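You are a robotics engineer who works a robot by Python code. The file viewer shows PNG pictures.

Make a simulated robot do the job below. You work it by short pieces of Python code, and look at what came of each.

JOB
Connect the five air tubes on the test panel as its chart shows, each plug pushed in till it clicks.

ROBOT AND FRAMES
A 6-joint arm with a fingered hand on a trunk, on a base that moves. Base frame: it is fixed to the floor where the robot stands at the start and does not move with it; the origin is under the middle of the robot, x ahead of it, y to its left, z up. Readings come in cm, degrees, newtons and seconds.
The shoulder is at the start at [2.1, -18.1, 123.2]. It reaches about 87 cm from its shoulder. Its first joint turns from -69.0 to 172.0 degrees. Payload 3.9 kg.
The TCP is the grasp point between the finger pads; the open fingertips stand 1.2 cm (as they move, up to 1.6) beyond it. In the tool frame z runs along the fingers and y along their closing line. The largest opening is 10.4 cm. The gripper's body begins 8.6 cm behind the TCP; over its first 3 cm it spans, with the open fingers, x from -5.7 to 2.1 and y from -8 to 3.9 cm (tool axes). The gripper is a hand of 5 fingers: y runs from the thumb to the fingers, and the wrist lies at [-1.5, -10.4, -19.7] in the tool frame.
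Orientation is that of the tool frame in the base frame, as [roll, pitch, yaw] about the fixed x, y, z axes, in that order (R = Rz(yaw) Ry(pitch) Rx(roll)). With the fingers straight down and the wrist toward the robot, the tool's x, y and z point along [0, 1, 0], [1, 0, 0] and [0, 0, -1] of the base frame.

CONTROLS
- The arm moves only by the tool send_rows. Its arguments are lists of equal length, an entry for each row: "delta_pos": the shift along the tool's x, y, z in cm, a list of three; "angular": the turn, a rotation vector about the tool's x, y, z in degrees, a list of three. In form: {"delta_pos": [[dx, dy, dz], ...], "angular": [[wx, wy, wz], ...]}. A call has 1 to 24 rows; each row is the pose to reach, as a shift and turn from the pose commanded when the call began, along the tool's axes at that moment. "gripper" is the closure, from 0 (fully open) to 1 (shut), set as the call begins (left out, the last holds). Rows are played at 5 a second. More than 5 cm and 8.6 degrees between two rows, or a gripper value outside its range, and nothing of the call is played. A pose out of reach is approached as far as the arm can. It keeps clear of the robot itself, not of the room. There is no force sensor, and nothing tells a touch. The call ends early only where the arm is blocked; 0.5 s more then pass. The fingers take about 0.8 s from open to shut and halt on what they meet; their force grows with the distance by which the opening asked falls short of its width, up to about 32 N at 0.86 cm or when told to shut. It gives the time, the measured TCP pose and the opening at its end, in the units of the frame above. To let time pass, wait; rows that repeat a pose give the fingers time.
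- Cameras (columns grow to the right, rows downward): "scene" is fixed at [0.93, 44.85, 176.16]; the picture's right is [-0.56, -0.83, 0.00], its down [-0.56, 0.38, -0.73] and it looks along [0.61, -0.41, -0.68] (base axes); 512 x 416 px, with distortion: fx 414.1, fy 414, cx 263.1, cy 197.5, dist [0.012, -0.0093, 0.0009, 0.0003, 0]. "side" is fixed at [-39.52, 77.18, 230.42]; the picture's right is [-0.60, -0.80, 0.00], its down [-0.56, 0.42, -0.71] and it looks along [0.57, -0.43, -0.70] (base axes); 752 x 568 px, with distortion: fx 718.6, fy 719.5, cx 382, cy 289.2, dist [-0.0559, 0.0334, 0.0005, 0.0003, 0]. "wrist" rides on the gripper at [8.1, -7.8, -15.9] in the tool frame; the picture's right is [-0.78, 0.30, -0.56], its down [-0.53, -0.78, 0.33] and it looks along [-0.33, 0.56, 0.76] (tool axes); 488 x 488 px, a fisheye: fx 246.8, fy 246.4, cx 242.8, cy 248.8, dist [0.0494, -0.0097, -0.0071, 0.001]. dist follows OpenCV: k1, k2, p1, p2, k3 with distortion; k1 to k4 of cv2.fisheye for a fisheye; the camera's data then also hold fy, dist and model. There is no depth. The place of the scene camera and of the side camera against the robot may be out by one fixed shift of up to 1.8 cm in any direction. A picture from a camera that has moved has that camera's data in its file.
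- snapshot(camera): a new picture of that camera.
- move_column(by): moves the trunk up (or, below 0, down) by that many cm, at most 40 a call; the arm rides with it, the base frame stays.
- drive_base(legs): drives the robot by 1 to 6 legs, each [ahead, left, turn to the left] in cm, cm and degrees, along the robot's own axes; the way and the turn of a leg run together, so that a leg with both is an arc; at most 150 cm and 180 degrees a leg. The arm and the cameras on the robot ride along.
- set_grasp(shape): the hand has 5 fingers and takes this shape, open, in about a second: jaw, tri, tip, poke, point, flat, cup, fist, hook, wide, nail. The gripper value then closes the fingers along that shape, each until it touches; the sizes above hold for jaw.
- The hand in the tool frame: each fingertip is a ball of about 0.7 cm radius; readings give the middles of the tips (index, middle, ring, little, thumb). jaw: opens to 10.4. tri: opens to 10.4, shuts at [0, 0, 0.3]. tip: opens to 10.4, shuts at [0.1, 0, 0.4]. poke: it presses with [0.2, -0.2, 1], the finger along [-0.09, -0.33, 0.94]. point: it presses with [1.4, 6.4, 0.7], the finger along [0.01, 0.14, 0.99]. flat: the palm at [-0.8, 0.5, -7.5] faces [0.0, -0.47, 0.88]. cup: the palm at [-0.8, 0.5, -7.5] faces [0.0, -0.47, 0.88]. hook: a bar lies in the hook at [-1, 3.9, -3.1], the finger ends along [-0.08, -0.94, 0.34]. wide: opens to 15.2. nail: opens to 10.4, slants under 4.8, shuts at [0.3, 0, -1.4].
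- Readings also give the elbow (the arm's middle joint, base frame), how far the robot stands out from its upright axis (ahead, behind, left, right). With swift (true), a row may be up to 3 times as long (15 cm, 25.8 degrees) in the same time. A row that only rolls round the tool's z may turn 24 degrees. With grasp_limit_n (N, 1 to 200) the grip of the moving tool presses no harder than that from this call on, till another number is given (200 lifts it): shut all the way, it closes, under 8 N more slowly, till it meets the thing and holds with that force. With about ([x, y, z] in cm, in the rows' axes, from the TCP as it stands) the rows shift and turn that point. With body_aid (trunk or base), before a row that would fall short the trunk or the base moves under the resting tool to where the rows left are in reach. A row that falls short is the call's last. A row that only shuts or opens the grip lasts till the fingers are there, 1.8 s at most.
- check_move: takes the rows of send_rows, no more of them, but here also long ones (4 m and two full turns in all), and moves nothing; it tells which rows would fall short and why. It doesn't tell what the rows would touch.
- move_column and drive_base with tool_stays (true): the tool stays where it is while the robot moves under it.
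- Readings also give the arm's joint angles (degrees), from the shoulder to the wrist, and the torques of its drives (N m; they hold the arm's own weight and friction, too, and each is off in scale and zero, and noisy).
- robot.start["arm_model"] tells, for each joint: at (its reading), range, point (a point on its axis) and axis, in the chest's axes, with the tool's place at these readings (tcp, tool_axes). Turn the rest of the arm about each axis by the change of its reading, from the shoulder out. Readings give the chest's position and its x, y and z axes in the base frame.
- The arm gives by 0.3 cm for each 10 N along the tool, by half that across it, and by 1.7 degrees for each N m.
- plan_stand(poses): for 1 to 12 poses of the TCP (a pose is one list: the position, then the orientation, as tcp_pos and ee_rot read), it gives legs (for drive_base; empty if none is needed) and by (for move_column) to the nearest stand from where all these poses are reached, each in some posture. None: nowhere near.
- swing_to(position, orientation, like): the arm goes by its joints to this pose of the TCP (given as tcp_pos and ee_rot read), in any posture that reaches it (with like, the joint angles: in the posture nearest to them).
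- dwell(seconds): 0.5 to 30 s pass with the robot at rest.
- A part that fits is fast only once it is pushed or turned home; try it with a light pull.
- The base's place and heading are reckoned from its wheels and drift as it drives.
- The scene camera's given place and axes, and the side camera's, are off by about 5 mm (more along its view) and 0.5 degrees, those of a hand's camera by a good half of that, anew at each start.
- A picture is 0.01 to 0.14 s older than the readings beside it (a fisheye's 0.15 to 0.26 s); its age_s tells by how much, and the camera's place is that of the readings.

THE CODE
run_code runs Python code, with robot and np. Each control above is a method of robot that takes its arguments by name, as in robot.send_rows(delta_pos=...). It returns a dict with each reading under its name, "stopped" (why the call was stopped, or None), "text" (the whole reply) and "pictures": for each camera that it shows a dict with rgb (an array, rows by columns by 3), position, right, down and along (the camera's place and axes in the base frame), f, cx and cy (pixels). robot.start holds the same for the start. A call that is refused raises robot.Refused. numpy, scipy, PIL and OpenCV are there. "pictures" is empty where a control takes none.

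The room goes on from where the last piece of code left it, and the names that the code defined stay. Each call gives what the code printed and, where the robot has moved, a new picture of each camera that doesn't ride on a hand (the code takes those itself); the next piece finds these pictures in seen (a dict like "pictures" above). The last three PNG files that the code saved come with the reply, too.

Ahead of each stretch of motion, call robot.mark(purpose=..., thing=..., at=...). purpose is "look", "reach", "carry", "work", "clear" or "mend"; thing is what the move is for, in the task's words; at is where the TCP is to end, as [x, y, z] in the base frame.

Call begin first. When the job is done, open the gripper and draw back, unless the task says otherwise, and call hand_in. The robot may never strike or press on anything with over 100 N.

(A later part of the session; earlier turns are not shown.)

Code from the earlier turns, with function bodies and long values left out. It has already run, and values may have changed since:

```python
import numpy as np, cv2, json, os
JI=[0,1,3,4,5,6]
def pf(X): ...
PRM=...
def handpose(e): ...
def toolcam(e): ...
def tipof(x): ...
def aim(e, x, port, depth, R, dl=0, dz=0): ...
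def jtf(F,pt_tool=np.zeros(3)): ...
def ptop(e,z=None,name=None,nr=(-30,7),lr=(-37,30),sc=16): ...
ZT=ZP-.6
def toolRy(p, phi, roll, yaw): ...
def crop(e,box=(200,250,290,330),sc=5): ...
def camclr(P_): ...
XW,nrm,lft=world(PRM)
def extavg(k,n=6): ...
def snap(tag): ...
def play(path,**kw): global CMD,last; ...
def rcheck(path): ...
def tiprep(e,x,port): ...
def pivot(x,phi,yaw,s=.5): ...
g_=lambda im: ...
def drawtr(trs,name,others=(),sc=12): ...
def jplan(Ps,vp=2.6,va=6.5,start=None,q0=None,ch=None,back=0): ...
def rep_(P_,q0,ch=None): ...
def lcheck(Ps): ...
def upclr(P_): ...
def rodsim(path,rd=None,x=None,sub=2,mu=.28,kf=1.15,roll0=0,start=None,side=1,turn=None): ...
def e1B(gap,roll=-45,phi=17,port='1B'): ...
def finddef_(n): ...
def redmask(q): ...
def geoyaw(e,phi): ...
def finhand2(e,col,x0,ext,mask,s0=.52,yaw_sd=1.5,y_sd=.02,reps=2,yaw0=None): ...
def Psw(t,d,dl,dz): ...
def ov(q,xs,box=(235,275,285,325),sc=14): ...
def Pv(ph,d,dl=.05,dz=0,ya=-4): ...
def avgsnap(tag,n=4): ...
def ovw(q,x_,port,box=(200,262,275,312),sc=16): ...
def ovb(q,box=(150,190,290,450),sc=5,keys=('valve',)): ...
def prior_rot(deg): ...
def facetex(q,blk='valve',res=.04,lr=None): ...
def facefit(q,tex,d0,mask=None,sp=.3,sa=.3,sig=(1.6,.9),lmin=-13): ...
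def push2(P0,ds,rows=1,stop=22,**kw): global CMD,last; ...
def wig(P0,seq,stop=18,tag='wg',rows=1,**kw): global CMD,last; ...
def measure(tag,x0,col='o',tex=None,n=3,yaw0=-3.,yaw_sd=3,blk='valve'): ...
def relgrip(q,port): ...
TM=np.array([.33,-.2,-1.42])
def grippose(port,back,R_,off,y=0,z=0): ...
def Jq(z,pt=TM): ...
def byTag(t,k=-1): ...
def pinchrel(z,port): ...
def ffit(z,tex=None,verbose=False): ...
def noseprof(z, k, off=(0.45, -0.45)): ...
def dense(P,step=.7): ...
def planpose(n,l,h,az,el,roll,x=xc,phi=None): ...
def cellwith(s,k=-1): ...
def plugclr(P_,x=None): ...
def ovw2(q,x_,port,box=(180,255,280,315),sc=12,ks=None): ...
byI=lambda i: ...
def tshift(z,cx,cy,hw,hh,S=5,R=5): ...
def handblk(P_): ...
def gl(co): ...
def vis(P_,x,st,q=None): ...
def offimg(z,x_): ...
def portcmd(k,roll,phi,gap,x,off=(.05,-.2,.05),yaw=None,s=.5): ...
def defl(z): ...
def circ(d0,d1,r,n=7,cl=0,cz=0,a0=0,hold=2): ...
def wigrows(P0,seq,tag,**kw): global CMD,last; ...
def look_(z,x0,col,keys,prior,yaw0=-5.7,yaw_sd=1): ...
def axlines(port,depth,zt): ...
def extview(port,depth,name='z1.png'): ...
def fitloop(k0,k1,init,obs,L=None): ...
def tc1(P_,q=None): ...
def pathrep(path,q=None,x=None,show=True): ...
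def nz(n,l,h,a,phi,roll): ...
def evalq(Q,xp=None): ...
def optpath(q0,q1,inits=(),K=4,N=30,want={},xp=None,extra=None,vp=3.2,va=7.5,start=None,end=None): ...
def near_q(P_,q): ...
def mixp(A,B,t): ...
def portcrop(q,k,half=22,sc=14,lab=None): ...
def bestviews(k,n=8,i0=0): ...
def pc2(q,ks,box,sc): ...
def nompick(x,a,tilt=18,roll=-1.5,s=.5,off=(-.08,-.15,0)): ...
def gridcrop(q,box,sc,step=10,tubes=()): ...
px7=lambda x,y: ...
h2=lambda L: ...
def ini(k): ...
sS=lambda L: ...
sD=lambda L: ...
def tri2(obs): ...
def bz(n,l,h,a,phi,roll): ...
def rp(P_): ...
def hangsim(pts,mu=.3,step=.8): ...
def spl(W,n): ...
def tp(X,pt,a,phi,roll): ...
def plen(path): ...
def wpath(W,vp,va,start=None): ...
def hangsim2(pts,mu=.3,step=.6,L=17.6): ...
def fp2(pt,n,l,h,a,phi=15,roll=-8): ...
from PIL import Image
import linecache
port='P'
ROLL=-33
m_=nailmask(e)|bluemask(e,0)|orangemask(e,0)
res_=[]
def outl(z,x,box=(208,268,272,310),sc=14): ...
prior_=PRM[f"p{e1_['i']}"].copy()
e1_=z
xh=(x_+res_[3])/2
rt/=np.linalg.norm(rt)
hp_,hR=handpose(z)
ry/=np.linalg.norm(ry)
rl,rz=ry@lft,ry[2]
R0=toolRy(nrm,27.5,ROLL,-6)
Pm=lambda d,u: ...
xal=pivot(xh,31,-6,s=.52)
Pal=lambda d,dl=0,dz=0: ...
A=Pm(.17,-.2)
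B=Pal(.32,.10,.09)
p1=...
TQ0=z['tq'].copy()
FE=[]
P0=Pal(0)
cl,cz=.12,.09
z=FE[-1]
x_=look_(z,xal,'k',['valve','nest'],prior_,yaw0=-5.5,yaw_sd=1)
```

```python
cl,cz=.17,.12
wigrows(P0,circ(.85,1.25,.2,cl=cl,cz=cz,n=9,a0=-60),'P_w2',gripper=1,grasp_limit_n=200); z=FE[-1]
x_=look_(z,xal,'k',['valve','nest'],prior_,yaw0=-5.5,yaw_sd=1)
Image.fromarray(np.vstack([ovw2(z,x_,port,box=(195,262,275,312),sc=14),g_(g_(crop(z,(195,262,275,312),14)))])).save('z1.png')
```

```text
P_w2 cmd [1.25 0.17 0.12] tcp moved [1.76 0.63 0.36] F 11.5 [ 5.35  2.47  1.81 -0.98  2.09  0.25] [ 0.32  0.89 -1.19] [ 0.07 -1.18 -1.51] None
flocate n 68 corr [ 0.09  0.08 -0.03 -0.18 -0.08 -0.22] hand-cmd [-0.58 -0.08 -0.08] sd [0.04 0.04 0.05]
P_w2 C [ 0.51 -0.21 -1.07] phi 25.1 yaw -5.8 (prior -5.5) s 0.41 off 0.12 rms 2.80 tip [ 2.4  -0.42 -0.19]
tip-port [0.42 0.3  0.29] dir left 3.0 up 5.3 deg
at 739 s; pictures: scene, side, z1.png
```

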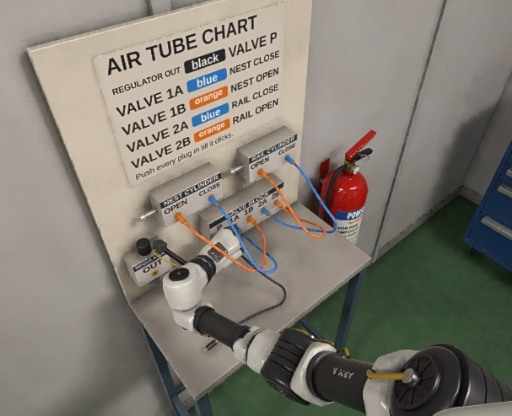

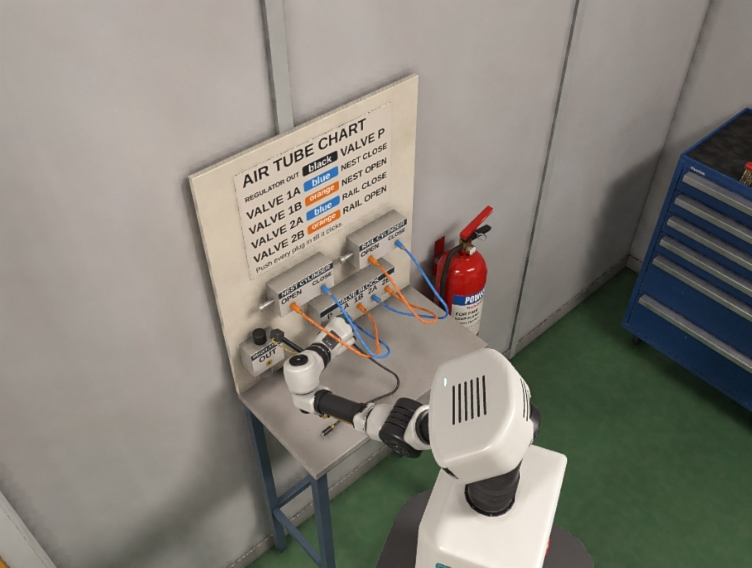

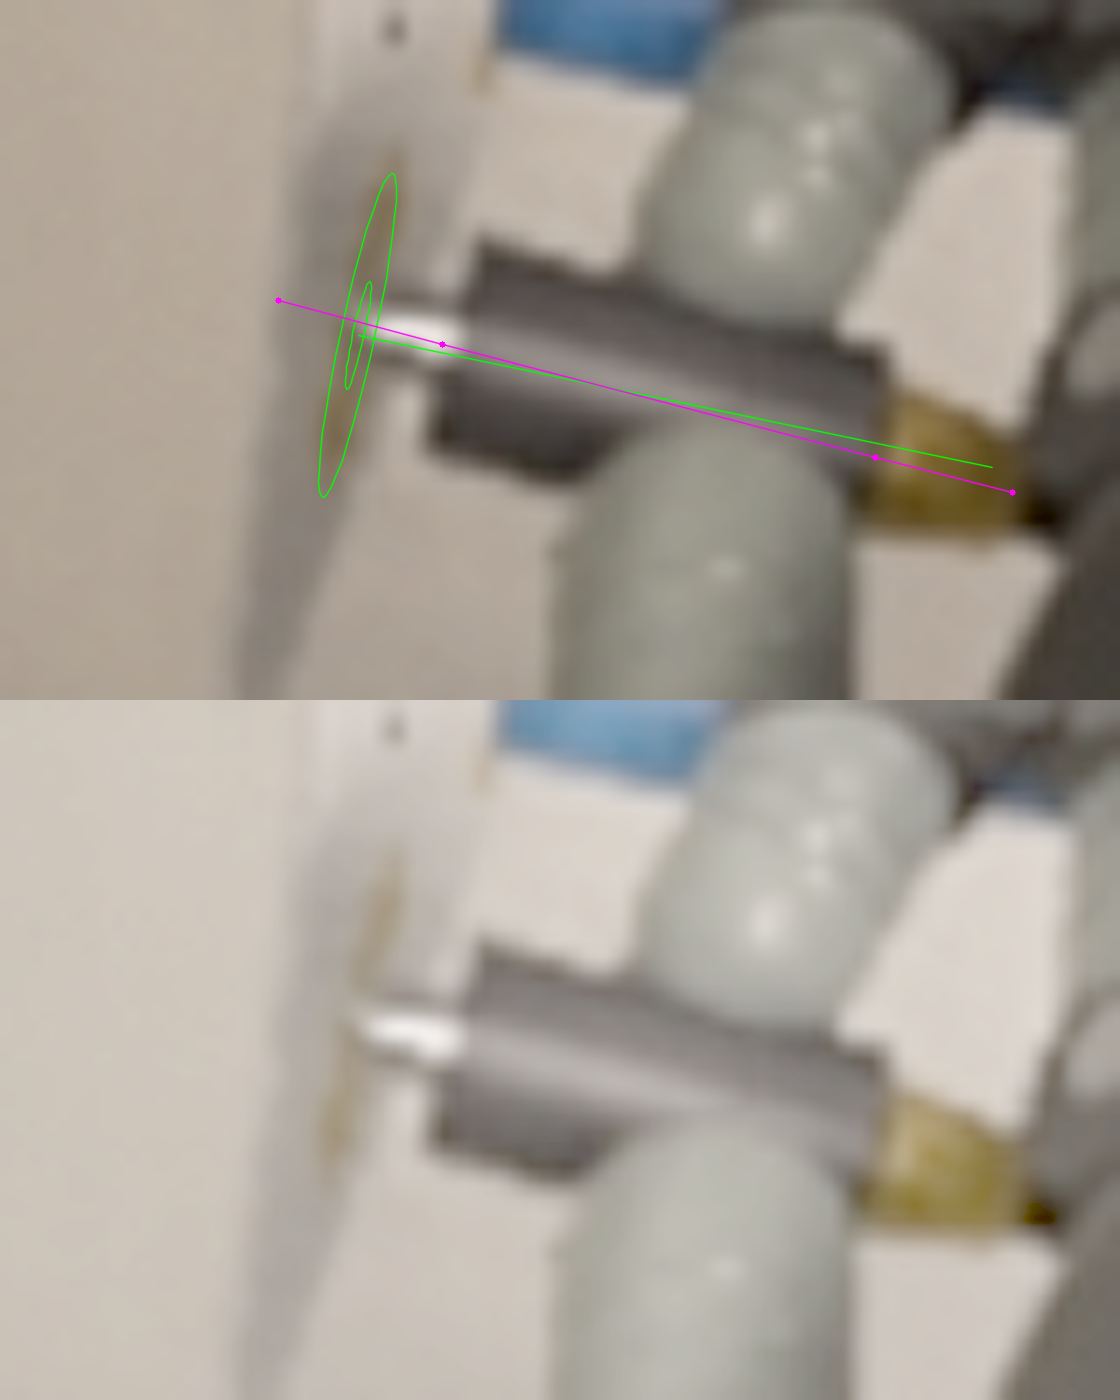

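```python
seq=[]
for i,u in enumerate(np.linspace(.08,.40,6)):
    w_=.13*(1 if i%2==0 else -1); seq.append((1.22+.03*i,.17-rl*u+rz*w_,.12-rz*u-rl*w_))
seq+=[(1.42,.17-rl*.34,.12-rz*.34)]*3; print(np.round(seq,2))
wigrows(P0,seq,'P_w3'); z=FE[-1]
x_=look_(z,xal,'k',['valve','nest'],prior_,yaw0=-5.5,yaw_sd=1)
Image.fromarray(np.vstack([ovw2(z,x_,port,box=(195,262,275,312),sc=14),g_(g_(crop(z,(195,262,275,312),14)))])).save('z1.png')
```

```text
[[1.22 0.17 0.27]
 [1.25 0.36 0.08]
 [1.28 0.28 0.34]
 [1.31 0.47 0.15]
 [1.34 0.39 0.4 ]
 [1.37 0.58 0.21]
 [1.42 0.46 0.29]
 [1.42 0.46 0.29]
 [1.42 0.46 0.29]]
P_w3 cmd [1.42 0.46 0.29] tcp moved [2.14 0.83 0.55] F 10.1 [ 5.92 -0.48  2.28 -1.    1.84  0.24] [ 0.32  0.89 -1.19] [ 0.19 -1.19 -1.52] None
flocate n 56 corr [-0.01  0.03 -0.06 -0.06 -0.27 -0.24] hand-cmd [-0.44 -0.18 -0.12] sd [0.04 0.04 0.05]
P_w3 C [ 0.59 -0.25 -1.05] phi 29.6 yaw -4.9 (prior -5.5) s 0.45 off 0.10 rms 3.18 tip [ 2.41 -0.43 -0.02]
tip-port [0.82 0.39 0.31] dir left -0.6 up 2.3 deg
at 741 s; pictures: scene, side, z1.png
```

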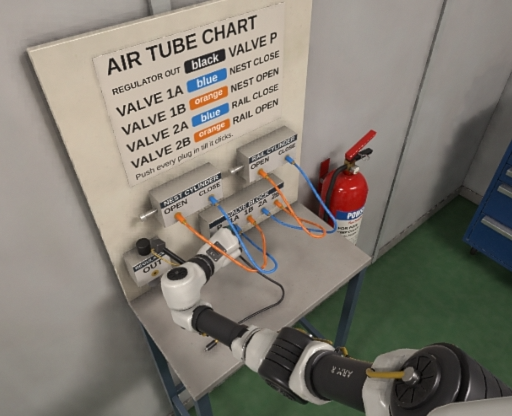

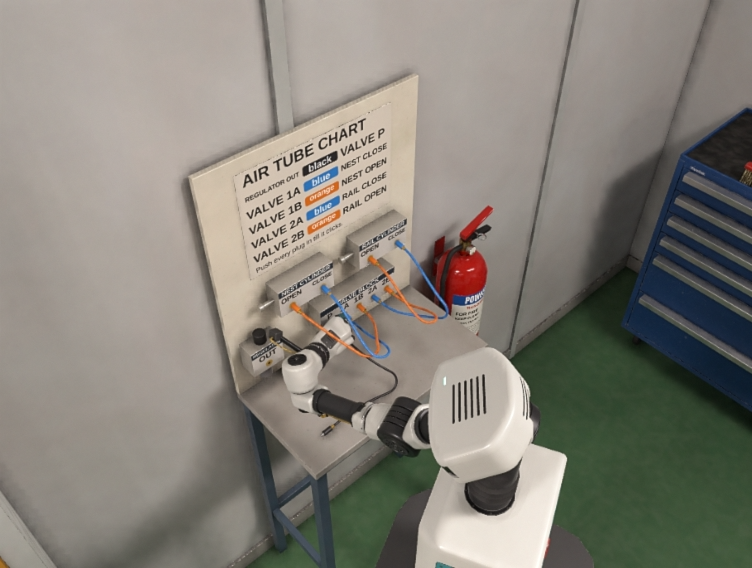

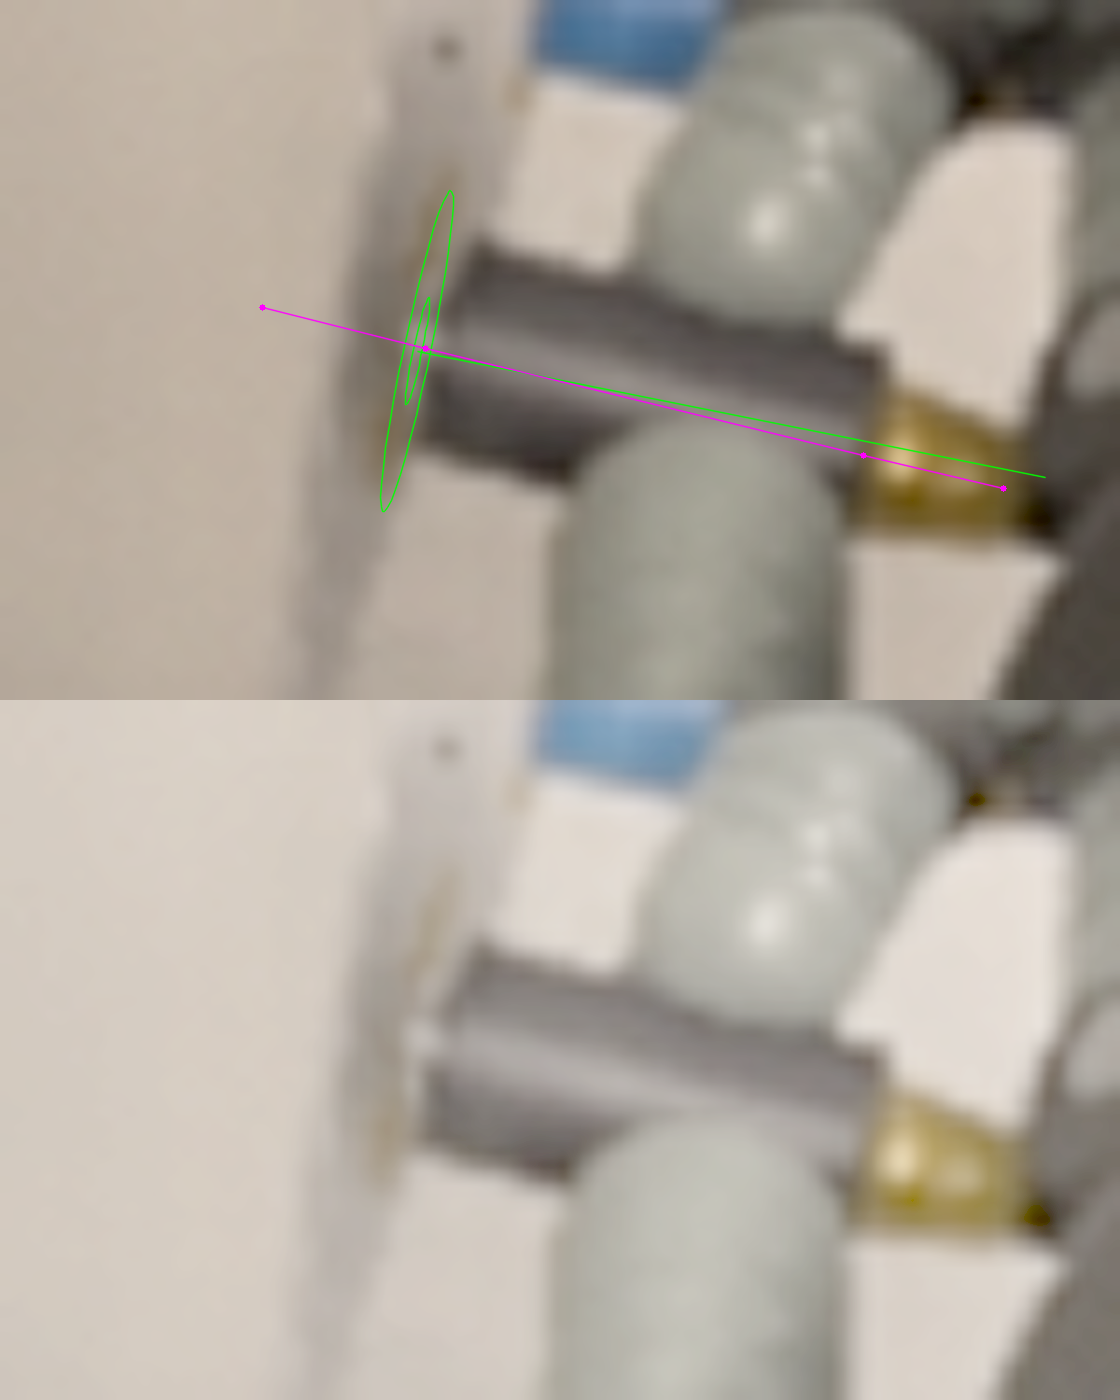

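```python
cl,cz=.47,.30; print([camclr(Pal(d,cl,cz)) for d in (1.0,1.4,2.0)])
wigrows(P0,circ(1.5,2.0,.11,cl=cl,cz=cz),'P_w4'); z=FE[-1]
x_=look_(z,xal,'k',['valve','nest'],prior_,yaw0=-5.5,yaw_sd=1)
Image.fromarray(np.vstack([ovw2(z,x_,port,box=(195,262,275,312),sc=14),g_(g_(crop(z,(195,262,275,312),14)))])).save('z1.png')
cs=sorted([(int(fn[4:]),''.join(v[2])) for fn,v in linecache.cache.items() if fn.startswith('code') and fn[4:].isdigit() and len(v)>2])
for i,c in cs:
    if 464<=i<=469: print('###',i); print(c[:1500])
```

```text
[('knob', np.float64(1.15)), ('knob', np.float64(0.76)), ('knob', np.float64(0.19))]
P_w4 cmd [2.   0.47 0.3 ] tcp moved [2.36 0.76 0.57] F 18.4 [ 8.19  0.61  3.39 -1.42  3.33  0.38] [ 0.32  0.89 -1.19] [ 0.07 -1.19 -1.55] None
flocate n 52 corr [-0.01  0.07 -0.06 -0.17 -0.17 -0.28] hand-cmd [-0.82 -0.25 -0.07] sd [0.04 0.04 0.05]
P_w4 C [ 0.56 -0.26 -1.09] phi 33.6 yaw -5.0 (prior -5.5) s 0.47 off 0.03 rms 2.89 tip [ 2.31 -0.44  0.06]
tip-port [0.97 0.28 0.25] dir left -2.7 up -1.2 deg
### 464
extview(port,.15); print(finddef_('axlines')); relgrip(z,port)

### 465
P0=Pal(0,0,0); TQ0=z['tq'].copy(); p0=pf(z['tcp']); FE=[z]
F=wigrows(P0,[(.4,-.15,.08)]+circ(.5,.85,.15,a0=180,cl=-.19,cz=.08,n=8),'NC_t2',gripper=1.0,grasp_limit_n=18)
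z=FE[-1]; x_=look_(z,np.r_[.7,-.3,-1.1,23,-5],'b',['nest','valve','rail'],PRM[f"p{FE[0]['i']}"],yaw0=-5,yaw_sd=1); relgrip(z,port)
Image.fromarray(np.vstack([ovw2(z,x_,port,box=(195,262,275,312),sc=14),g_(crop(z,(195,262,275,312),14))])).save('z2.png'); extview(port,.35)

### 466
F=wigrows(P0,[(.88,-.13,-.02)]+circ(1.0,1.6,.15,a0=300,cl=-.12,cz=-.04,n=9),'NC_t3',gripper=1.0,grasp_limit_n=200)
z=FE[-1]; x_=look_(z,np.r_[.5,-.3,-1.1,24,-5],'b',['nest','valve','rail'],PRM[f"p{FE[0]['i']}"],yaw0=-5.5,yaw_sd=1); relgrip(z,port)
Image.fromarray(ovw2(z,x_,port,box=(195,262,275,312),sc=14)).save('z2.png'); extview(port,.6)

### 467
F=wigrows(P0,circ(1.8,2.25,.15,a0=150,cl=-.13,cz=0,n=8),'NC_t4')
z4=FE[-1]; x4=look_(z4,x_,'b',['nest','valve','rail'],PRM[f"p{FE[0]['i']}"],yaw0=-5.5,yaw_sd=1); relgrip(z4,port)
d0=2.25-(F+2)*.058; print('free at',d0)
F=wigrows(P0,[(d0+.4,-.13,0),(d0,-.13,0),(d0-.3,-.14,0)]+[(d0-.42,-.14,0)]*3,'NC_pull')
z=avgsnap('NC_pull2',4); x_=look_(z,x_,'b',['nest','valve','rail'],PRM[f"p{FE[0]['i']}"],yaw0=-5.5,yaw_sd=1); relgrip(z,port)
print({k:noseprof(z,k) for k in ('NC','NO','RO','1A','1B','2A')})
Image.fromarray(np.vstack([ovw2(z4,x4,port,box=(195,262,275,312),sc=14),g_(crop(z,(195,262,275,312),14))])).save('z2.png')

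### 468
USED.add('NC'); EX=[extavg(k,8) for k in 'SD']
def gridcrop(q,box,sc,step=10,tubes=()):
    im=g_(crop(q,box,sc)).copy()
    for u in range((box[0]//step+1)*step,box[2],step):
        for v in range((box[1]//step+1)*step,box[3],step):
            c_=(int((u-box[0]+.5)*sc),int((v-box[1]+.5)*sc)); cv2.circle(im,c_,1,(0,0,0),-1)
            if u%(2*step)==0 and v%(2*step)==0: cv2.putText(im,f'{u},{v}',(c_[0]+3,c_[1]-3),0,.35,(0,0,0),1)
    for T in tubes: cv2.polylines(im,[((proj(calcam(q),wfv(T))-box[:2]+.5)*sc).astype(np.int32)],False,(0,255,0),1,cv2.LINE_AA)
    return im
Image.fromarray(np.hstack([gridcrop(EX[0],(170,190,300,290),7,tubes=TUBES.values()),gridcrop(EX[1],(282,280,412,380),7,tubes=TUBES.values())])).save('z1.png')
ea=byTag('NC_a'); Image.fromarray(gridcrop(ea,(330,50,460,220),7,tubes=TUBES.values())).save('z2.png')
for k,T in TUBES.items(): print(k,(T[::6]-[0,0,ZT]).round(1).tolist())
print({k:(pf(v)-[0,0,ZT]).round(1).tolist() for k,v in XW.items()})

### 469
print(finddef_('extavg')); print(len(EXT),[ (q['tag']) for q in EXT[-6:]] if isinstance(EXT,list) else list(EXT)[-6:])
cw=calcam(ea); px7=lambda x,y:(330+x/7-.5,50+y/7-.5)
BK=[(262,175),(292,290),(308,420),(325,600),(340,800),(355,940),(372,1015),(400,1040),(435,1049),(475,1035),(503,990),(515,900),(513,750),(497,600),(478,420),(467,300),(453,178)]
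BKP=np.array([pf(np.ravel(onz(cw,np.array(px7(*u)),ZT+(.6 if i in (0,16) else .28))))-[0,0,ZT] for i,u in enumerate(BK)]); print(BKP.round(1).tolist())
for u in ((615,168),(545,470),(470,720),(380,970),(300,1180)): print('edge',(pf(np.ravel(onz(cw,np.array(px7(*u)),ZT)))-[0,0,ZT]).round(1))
at 743 s; pictures: scene, side, z1.png
```

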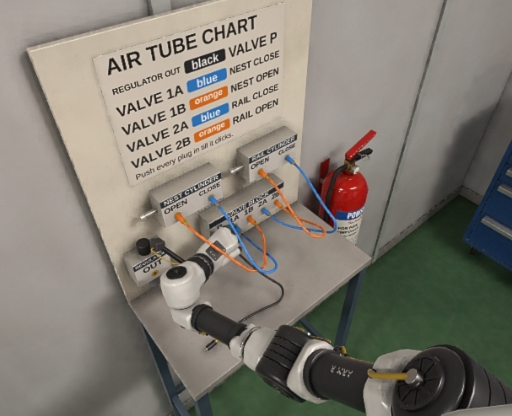

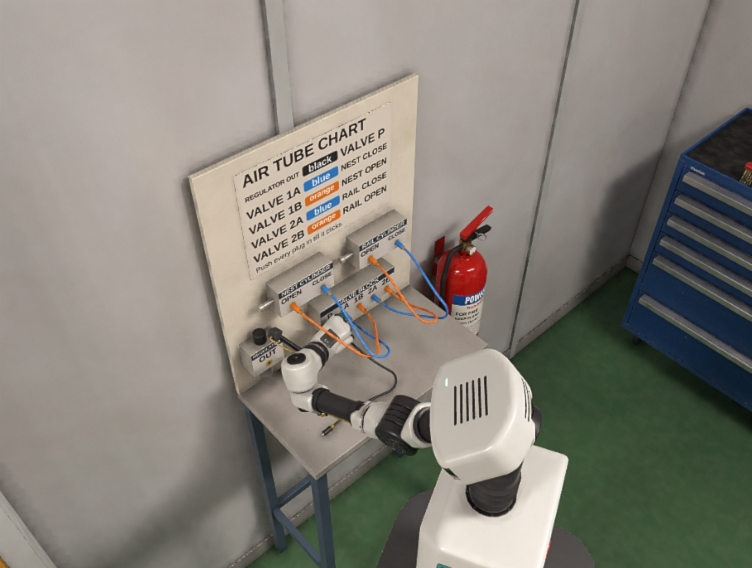

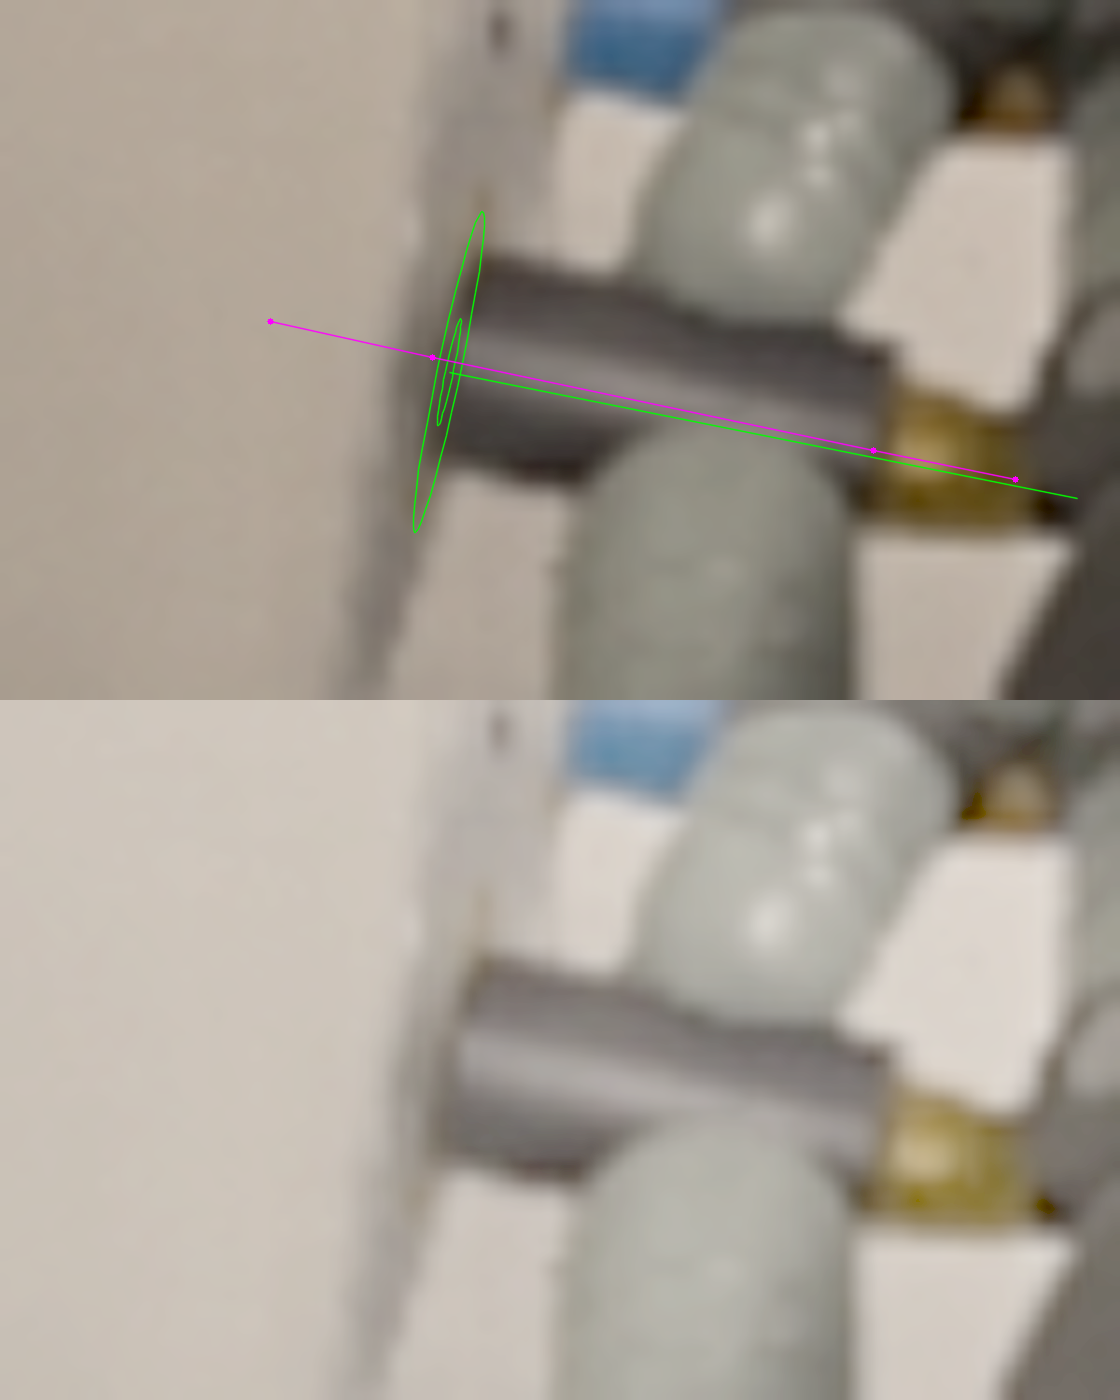

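```python
z4=FE[-1]; d0=1.08
F=wigrows(P0,[(d0+.4,.45,.29),(d0,.43,.27),(d0-.3,.42,.26)]+[(d0-.44,.42,.26)]*3,'P_pull')
z=avgsnap('P_pull2',4); x_=look_(z,x_,'k',['valve','nest'],prior_,yaw0=-5.5,yaw_sd=1)
print({k:noseprof(z,k) for k in ('P','1A','1B','2A','NC')})
Image.fromarray(np.vstack([ovw2(z,x_,port,box=(195,262,275,312),sc=14),g_(g_(crop(z,(195,262,275,312),14)))])).save('z1.png')
EX=[extavg(k,6) for k in 'SD']; ptop(EX[0],name='z2.png',nr=(-32,6),lr=(-12,32),sc=22,z=ZT+.5)
Image.fromarray(np.hstack([gridcrop(EX[0],(180,270,310,380),7,10),gridcrop(EX[1],(300,350,430,460),7,10)])).save('z3.png')
```

```text
P_pull cmd [0.64 0.42 0.26] tcp moved [2.11 0.9  0.31] F -3.7 [ 0.89 -0.62  0.43 -0.36 -0.68  0.  ] [ 0.31  0.76 -1.17] [ 0.38 -1.29 -1.47] None
flocate n 47 corr [-0.14  0.34  0.12 -0.07 -0.38 -0.15] hand-cmd [ 0.26  0.24 -0.14] sd [0.04 0.08 0.06]
P_pull2 C [ 0.89 -0.38 -1.05] phi 20.7 yaw -4.9 (prior -5.5) s 0.61 off 0.06 rms 2.97 tip [ 2.84 -0.56 -0.31]
tip-port [0.97 1.14 0.59] dir left 4.8 up 9.5 deg
{'P': [-0.24, -0.22, -0.2], '1A': [0.04, 0.02, 0.02], '1B': [0.04, 0.0, 0.02], '2A': [0.14, 0.12, 0.2], 'NC': [-0.04, -0.04, 0.06]}
at 745 s; pictures: scene, side, z1.png, z2.png, z3.png
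```

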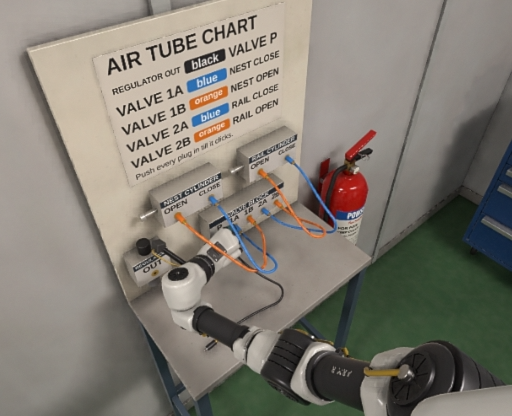

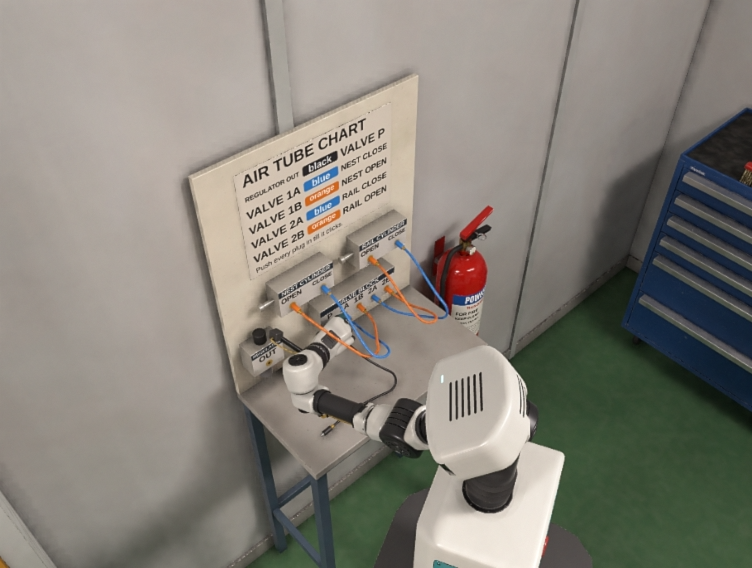

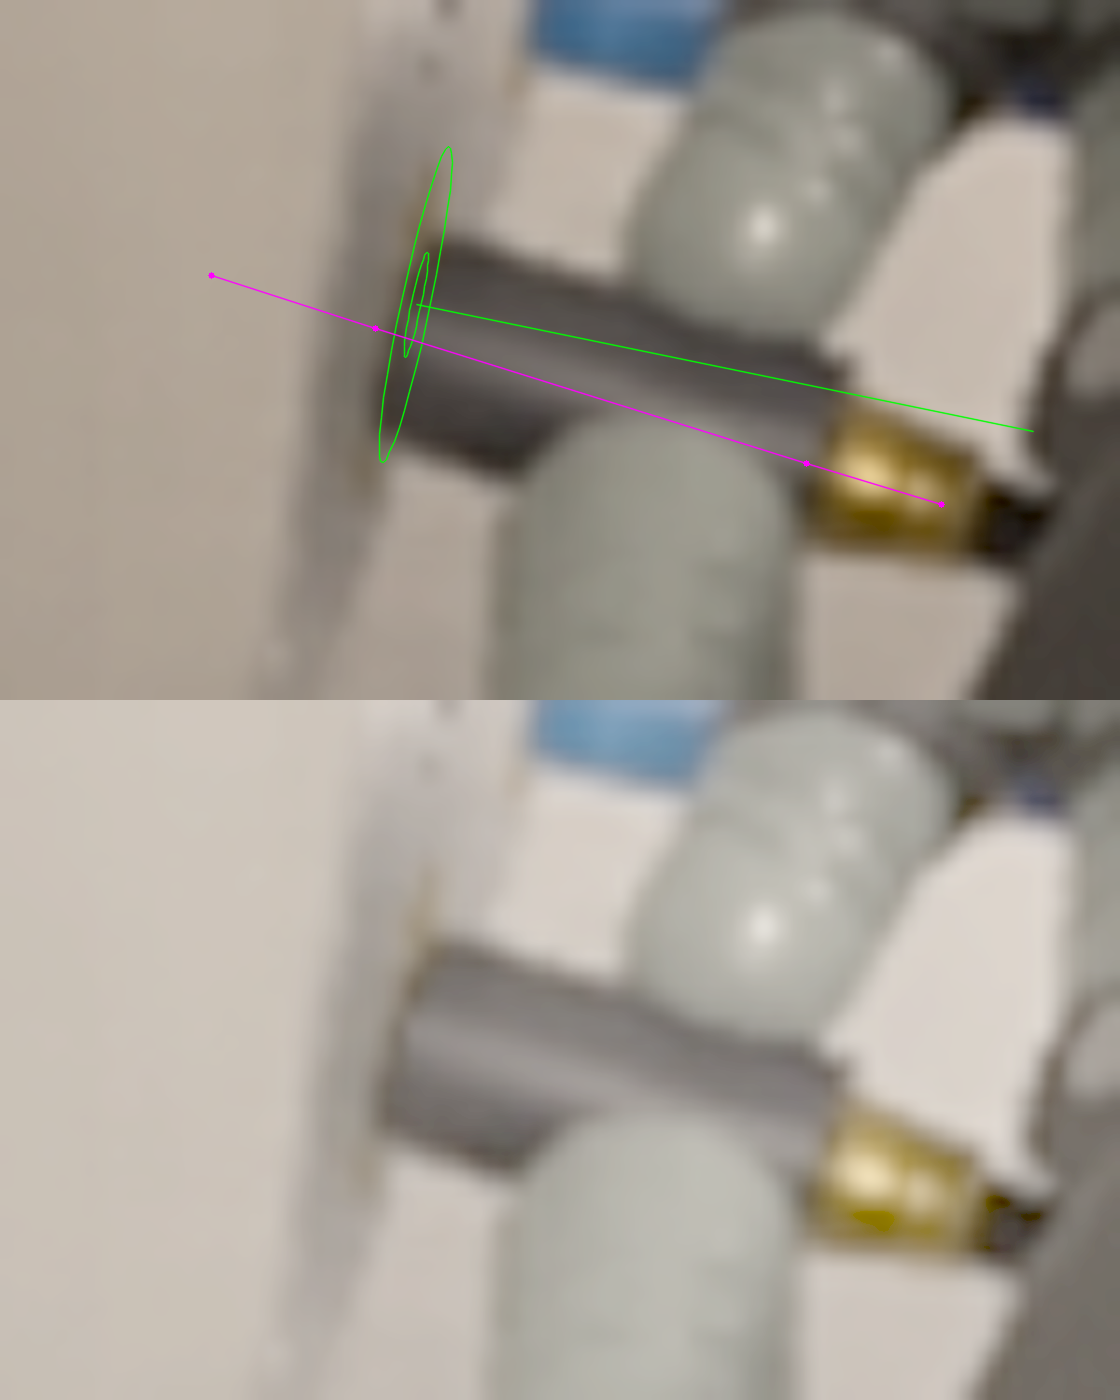

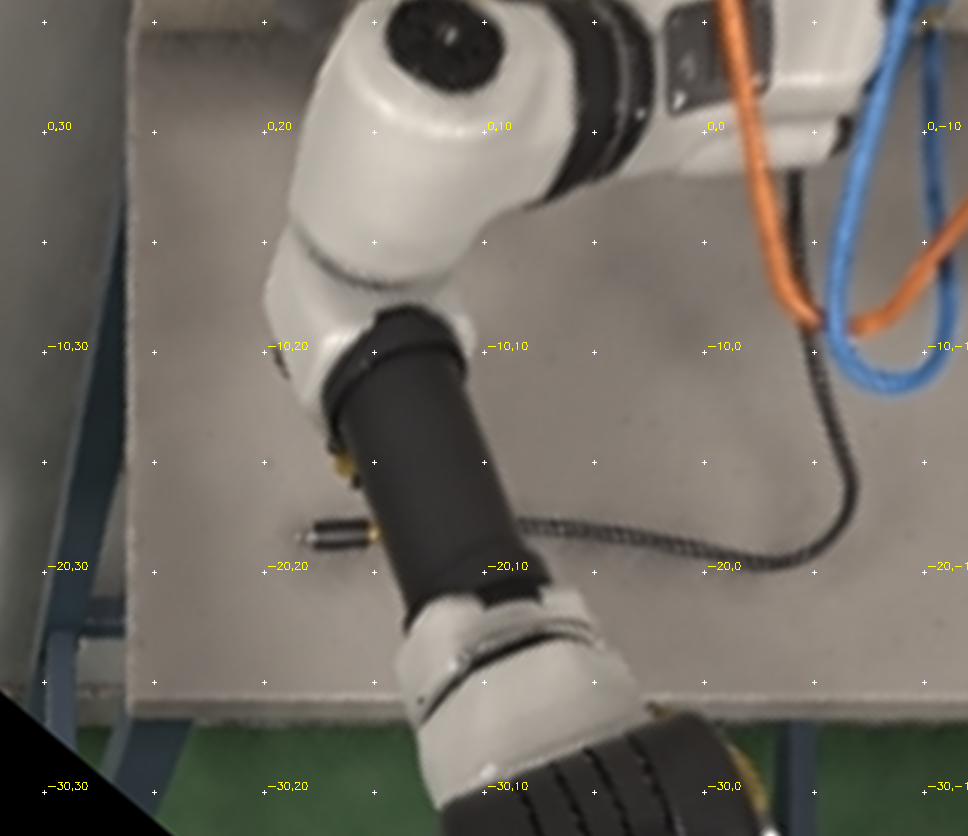

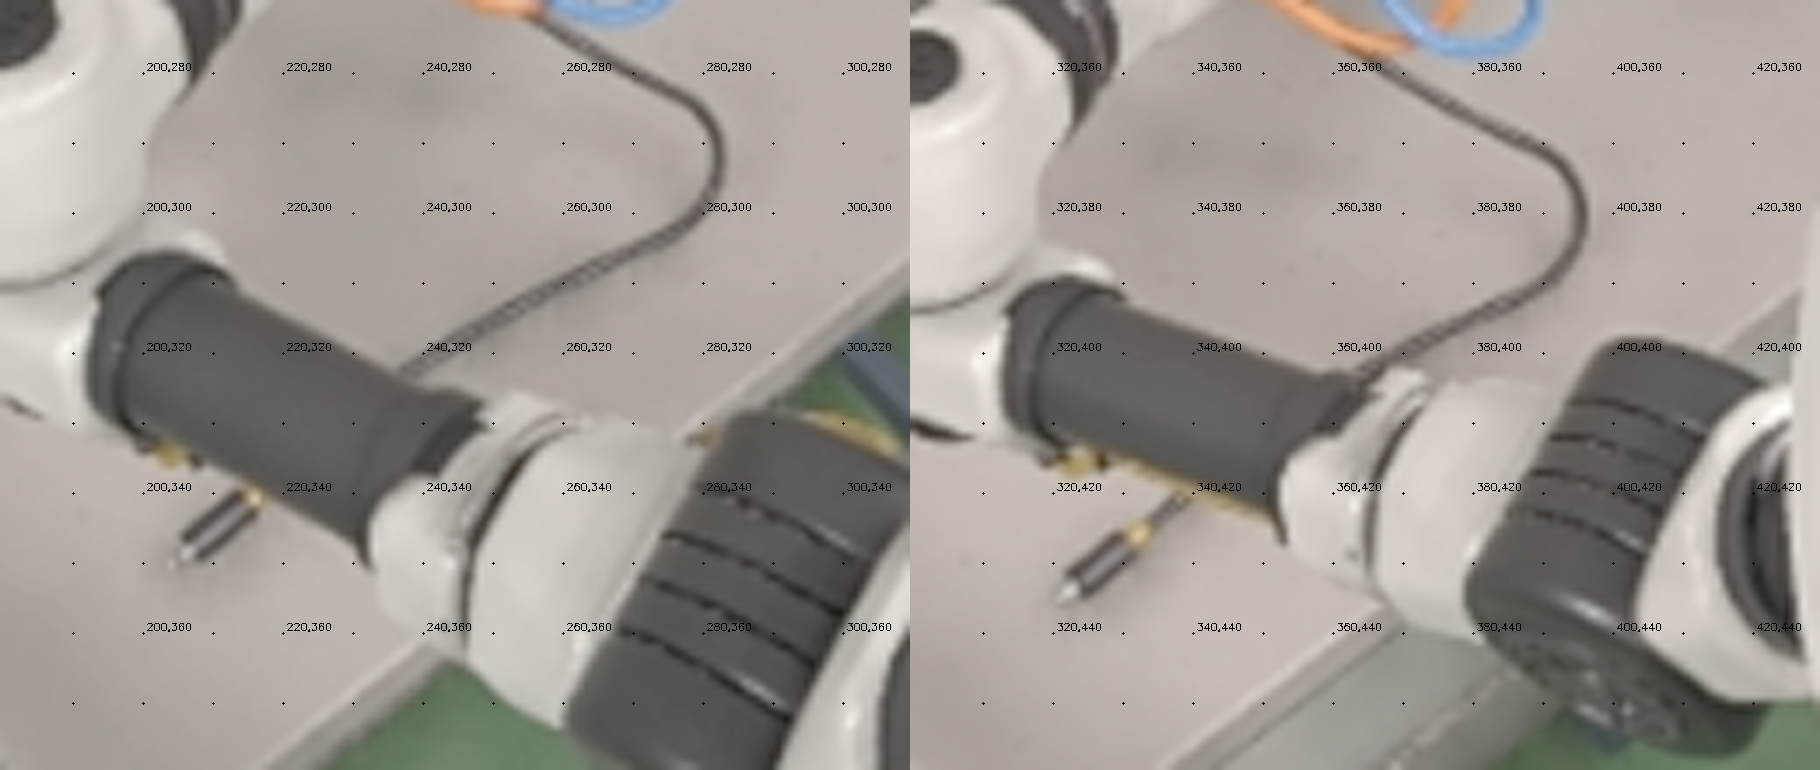

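```python
F=wigrows(P0,[(.55,.34,.42)]+[(.44,.30,.50)]*3,'P_pullb')
z=avgsnap('P_pull3',4); x_=look_(z,x_,'k',['valve','nest'],PRM[f"p{z4['i']}"],yaw0=-5.5,yaw_sd=1)
print({k:noseprof(z,k) for k in ('P','1A','1B','2A','NC')})
Image.fromarray(np.vstack([ovw2(z,x_,port,box=(195,262,275,312),sc=14),g_(g_(crop(z,(195,262,275,312),14)))])).save('z1.png')
print(finddef_('addplug')); print(finddef_('gapfit')); print(finddef_('portcrop')); print(cellwith("addplug('NC')",-2)[:1800] if 0 else '')
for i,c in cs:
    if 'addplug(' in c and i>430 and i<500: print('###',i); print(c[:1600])
```

```text
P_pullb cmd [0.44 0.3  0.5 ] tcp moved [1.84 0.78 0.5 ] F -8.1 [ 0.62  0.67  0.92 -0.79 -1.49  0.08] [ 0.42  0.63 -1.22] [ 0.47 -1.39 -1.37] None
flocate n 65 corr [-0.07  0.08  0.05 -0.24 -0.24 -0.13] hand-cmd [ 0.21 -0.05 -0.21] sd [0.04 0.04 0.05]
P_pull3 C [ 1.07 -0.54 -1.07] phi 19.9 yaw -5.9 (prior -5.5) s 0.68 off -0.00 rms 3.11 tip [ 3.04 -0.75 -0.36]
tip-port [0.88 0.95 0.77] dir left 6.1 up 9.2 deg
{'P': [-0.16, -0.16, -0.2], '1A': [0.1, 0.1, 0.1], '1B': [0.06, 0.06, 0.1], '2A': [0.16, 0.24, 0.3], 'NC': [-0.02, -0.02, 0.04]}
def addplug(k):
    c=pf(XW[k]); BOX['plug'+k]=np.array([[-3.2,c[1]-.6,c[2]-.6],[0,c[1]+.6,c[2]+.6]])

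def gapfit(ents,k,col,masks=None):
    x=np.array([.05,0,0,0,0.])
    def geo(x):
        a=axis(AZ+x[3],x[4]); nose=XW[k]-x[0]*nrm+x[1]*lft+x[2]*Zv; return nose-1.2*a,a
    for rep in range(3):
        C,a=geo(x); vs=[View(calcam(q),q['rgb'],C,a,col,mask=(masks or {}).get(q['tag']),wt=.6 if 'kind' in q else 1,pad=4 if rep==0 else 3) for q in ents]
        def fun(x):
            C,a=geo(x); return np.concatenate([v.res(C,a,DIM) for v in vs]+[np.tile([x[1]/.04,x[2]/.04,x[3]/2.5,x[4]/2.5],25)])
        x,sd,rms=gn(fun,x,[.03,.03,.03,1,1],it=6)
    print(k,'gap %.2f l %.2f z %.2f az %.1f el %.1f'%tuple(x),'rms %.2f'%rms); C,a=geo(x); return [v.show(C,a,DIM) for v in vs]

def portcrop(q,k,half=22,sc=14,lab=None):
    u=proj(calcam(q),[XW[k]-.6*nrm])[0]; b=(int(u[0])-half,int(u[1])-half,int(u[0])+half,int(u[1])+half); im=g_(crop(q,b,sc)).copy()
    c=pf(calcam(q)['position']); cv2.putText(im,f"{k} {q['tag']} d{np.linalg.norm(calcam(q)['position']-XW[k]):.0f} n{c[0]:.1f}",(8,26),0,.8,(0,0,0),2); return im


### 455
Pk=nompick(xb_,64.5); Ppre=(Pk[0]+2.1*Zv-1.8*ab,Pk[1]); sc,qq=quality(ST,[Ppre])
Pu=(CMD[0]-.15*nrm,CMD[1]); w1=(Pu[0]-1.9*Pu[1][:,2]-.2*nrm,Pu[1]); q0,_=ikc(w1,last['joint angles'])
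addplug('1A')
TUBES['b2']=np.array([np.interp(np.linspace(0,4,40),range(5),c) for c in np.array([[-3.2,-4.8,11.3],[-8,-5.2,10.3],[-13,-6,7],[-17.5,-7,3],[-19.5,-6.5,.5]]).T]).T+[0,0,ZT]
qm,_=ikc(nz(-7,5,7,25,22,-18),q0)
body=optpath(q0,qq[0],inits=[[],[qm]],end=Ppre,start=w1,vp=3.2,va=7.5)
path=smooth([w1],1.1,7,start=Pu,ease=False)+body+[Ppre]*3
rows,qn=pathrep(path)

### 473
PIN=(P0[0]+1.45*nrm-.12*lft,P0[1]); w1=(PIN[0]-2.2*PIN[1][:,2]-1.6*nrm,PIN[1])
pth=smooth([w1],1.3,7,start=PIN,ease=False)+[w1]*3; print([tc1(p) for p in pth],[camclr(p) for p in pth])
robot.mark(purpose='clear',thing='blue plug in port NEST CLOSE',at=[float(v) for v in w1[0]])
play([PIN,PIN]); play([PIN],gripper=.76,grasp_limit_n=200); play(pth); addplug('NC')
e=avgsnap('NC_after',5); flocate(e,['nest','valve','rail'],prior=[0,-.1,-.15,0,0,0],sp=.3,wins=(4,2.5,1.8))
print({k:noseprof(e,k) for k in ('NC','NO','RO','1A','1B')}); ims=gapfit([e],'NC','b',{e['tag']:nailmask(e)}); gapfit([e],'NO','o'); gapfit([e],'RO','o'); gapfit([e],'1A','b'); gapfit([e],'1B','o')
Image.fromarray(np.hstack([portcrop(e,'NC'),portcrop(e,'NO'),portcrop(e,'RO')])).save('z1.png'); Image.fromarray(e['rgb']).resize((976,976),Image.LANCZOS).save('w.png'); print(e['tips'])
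at 745 s; pictures: scene, side, z1.png
```

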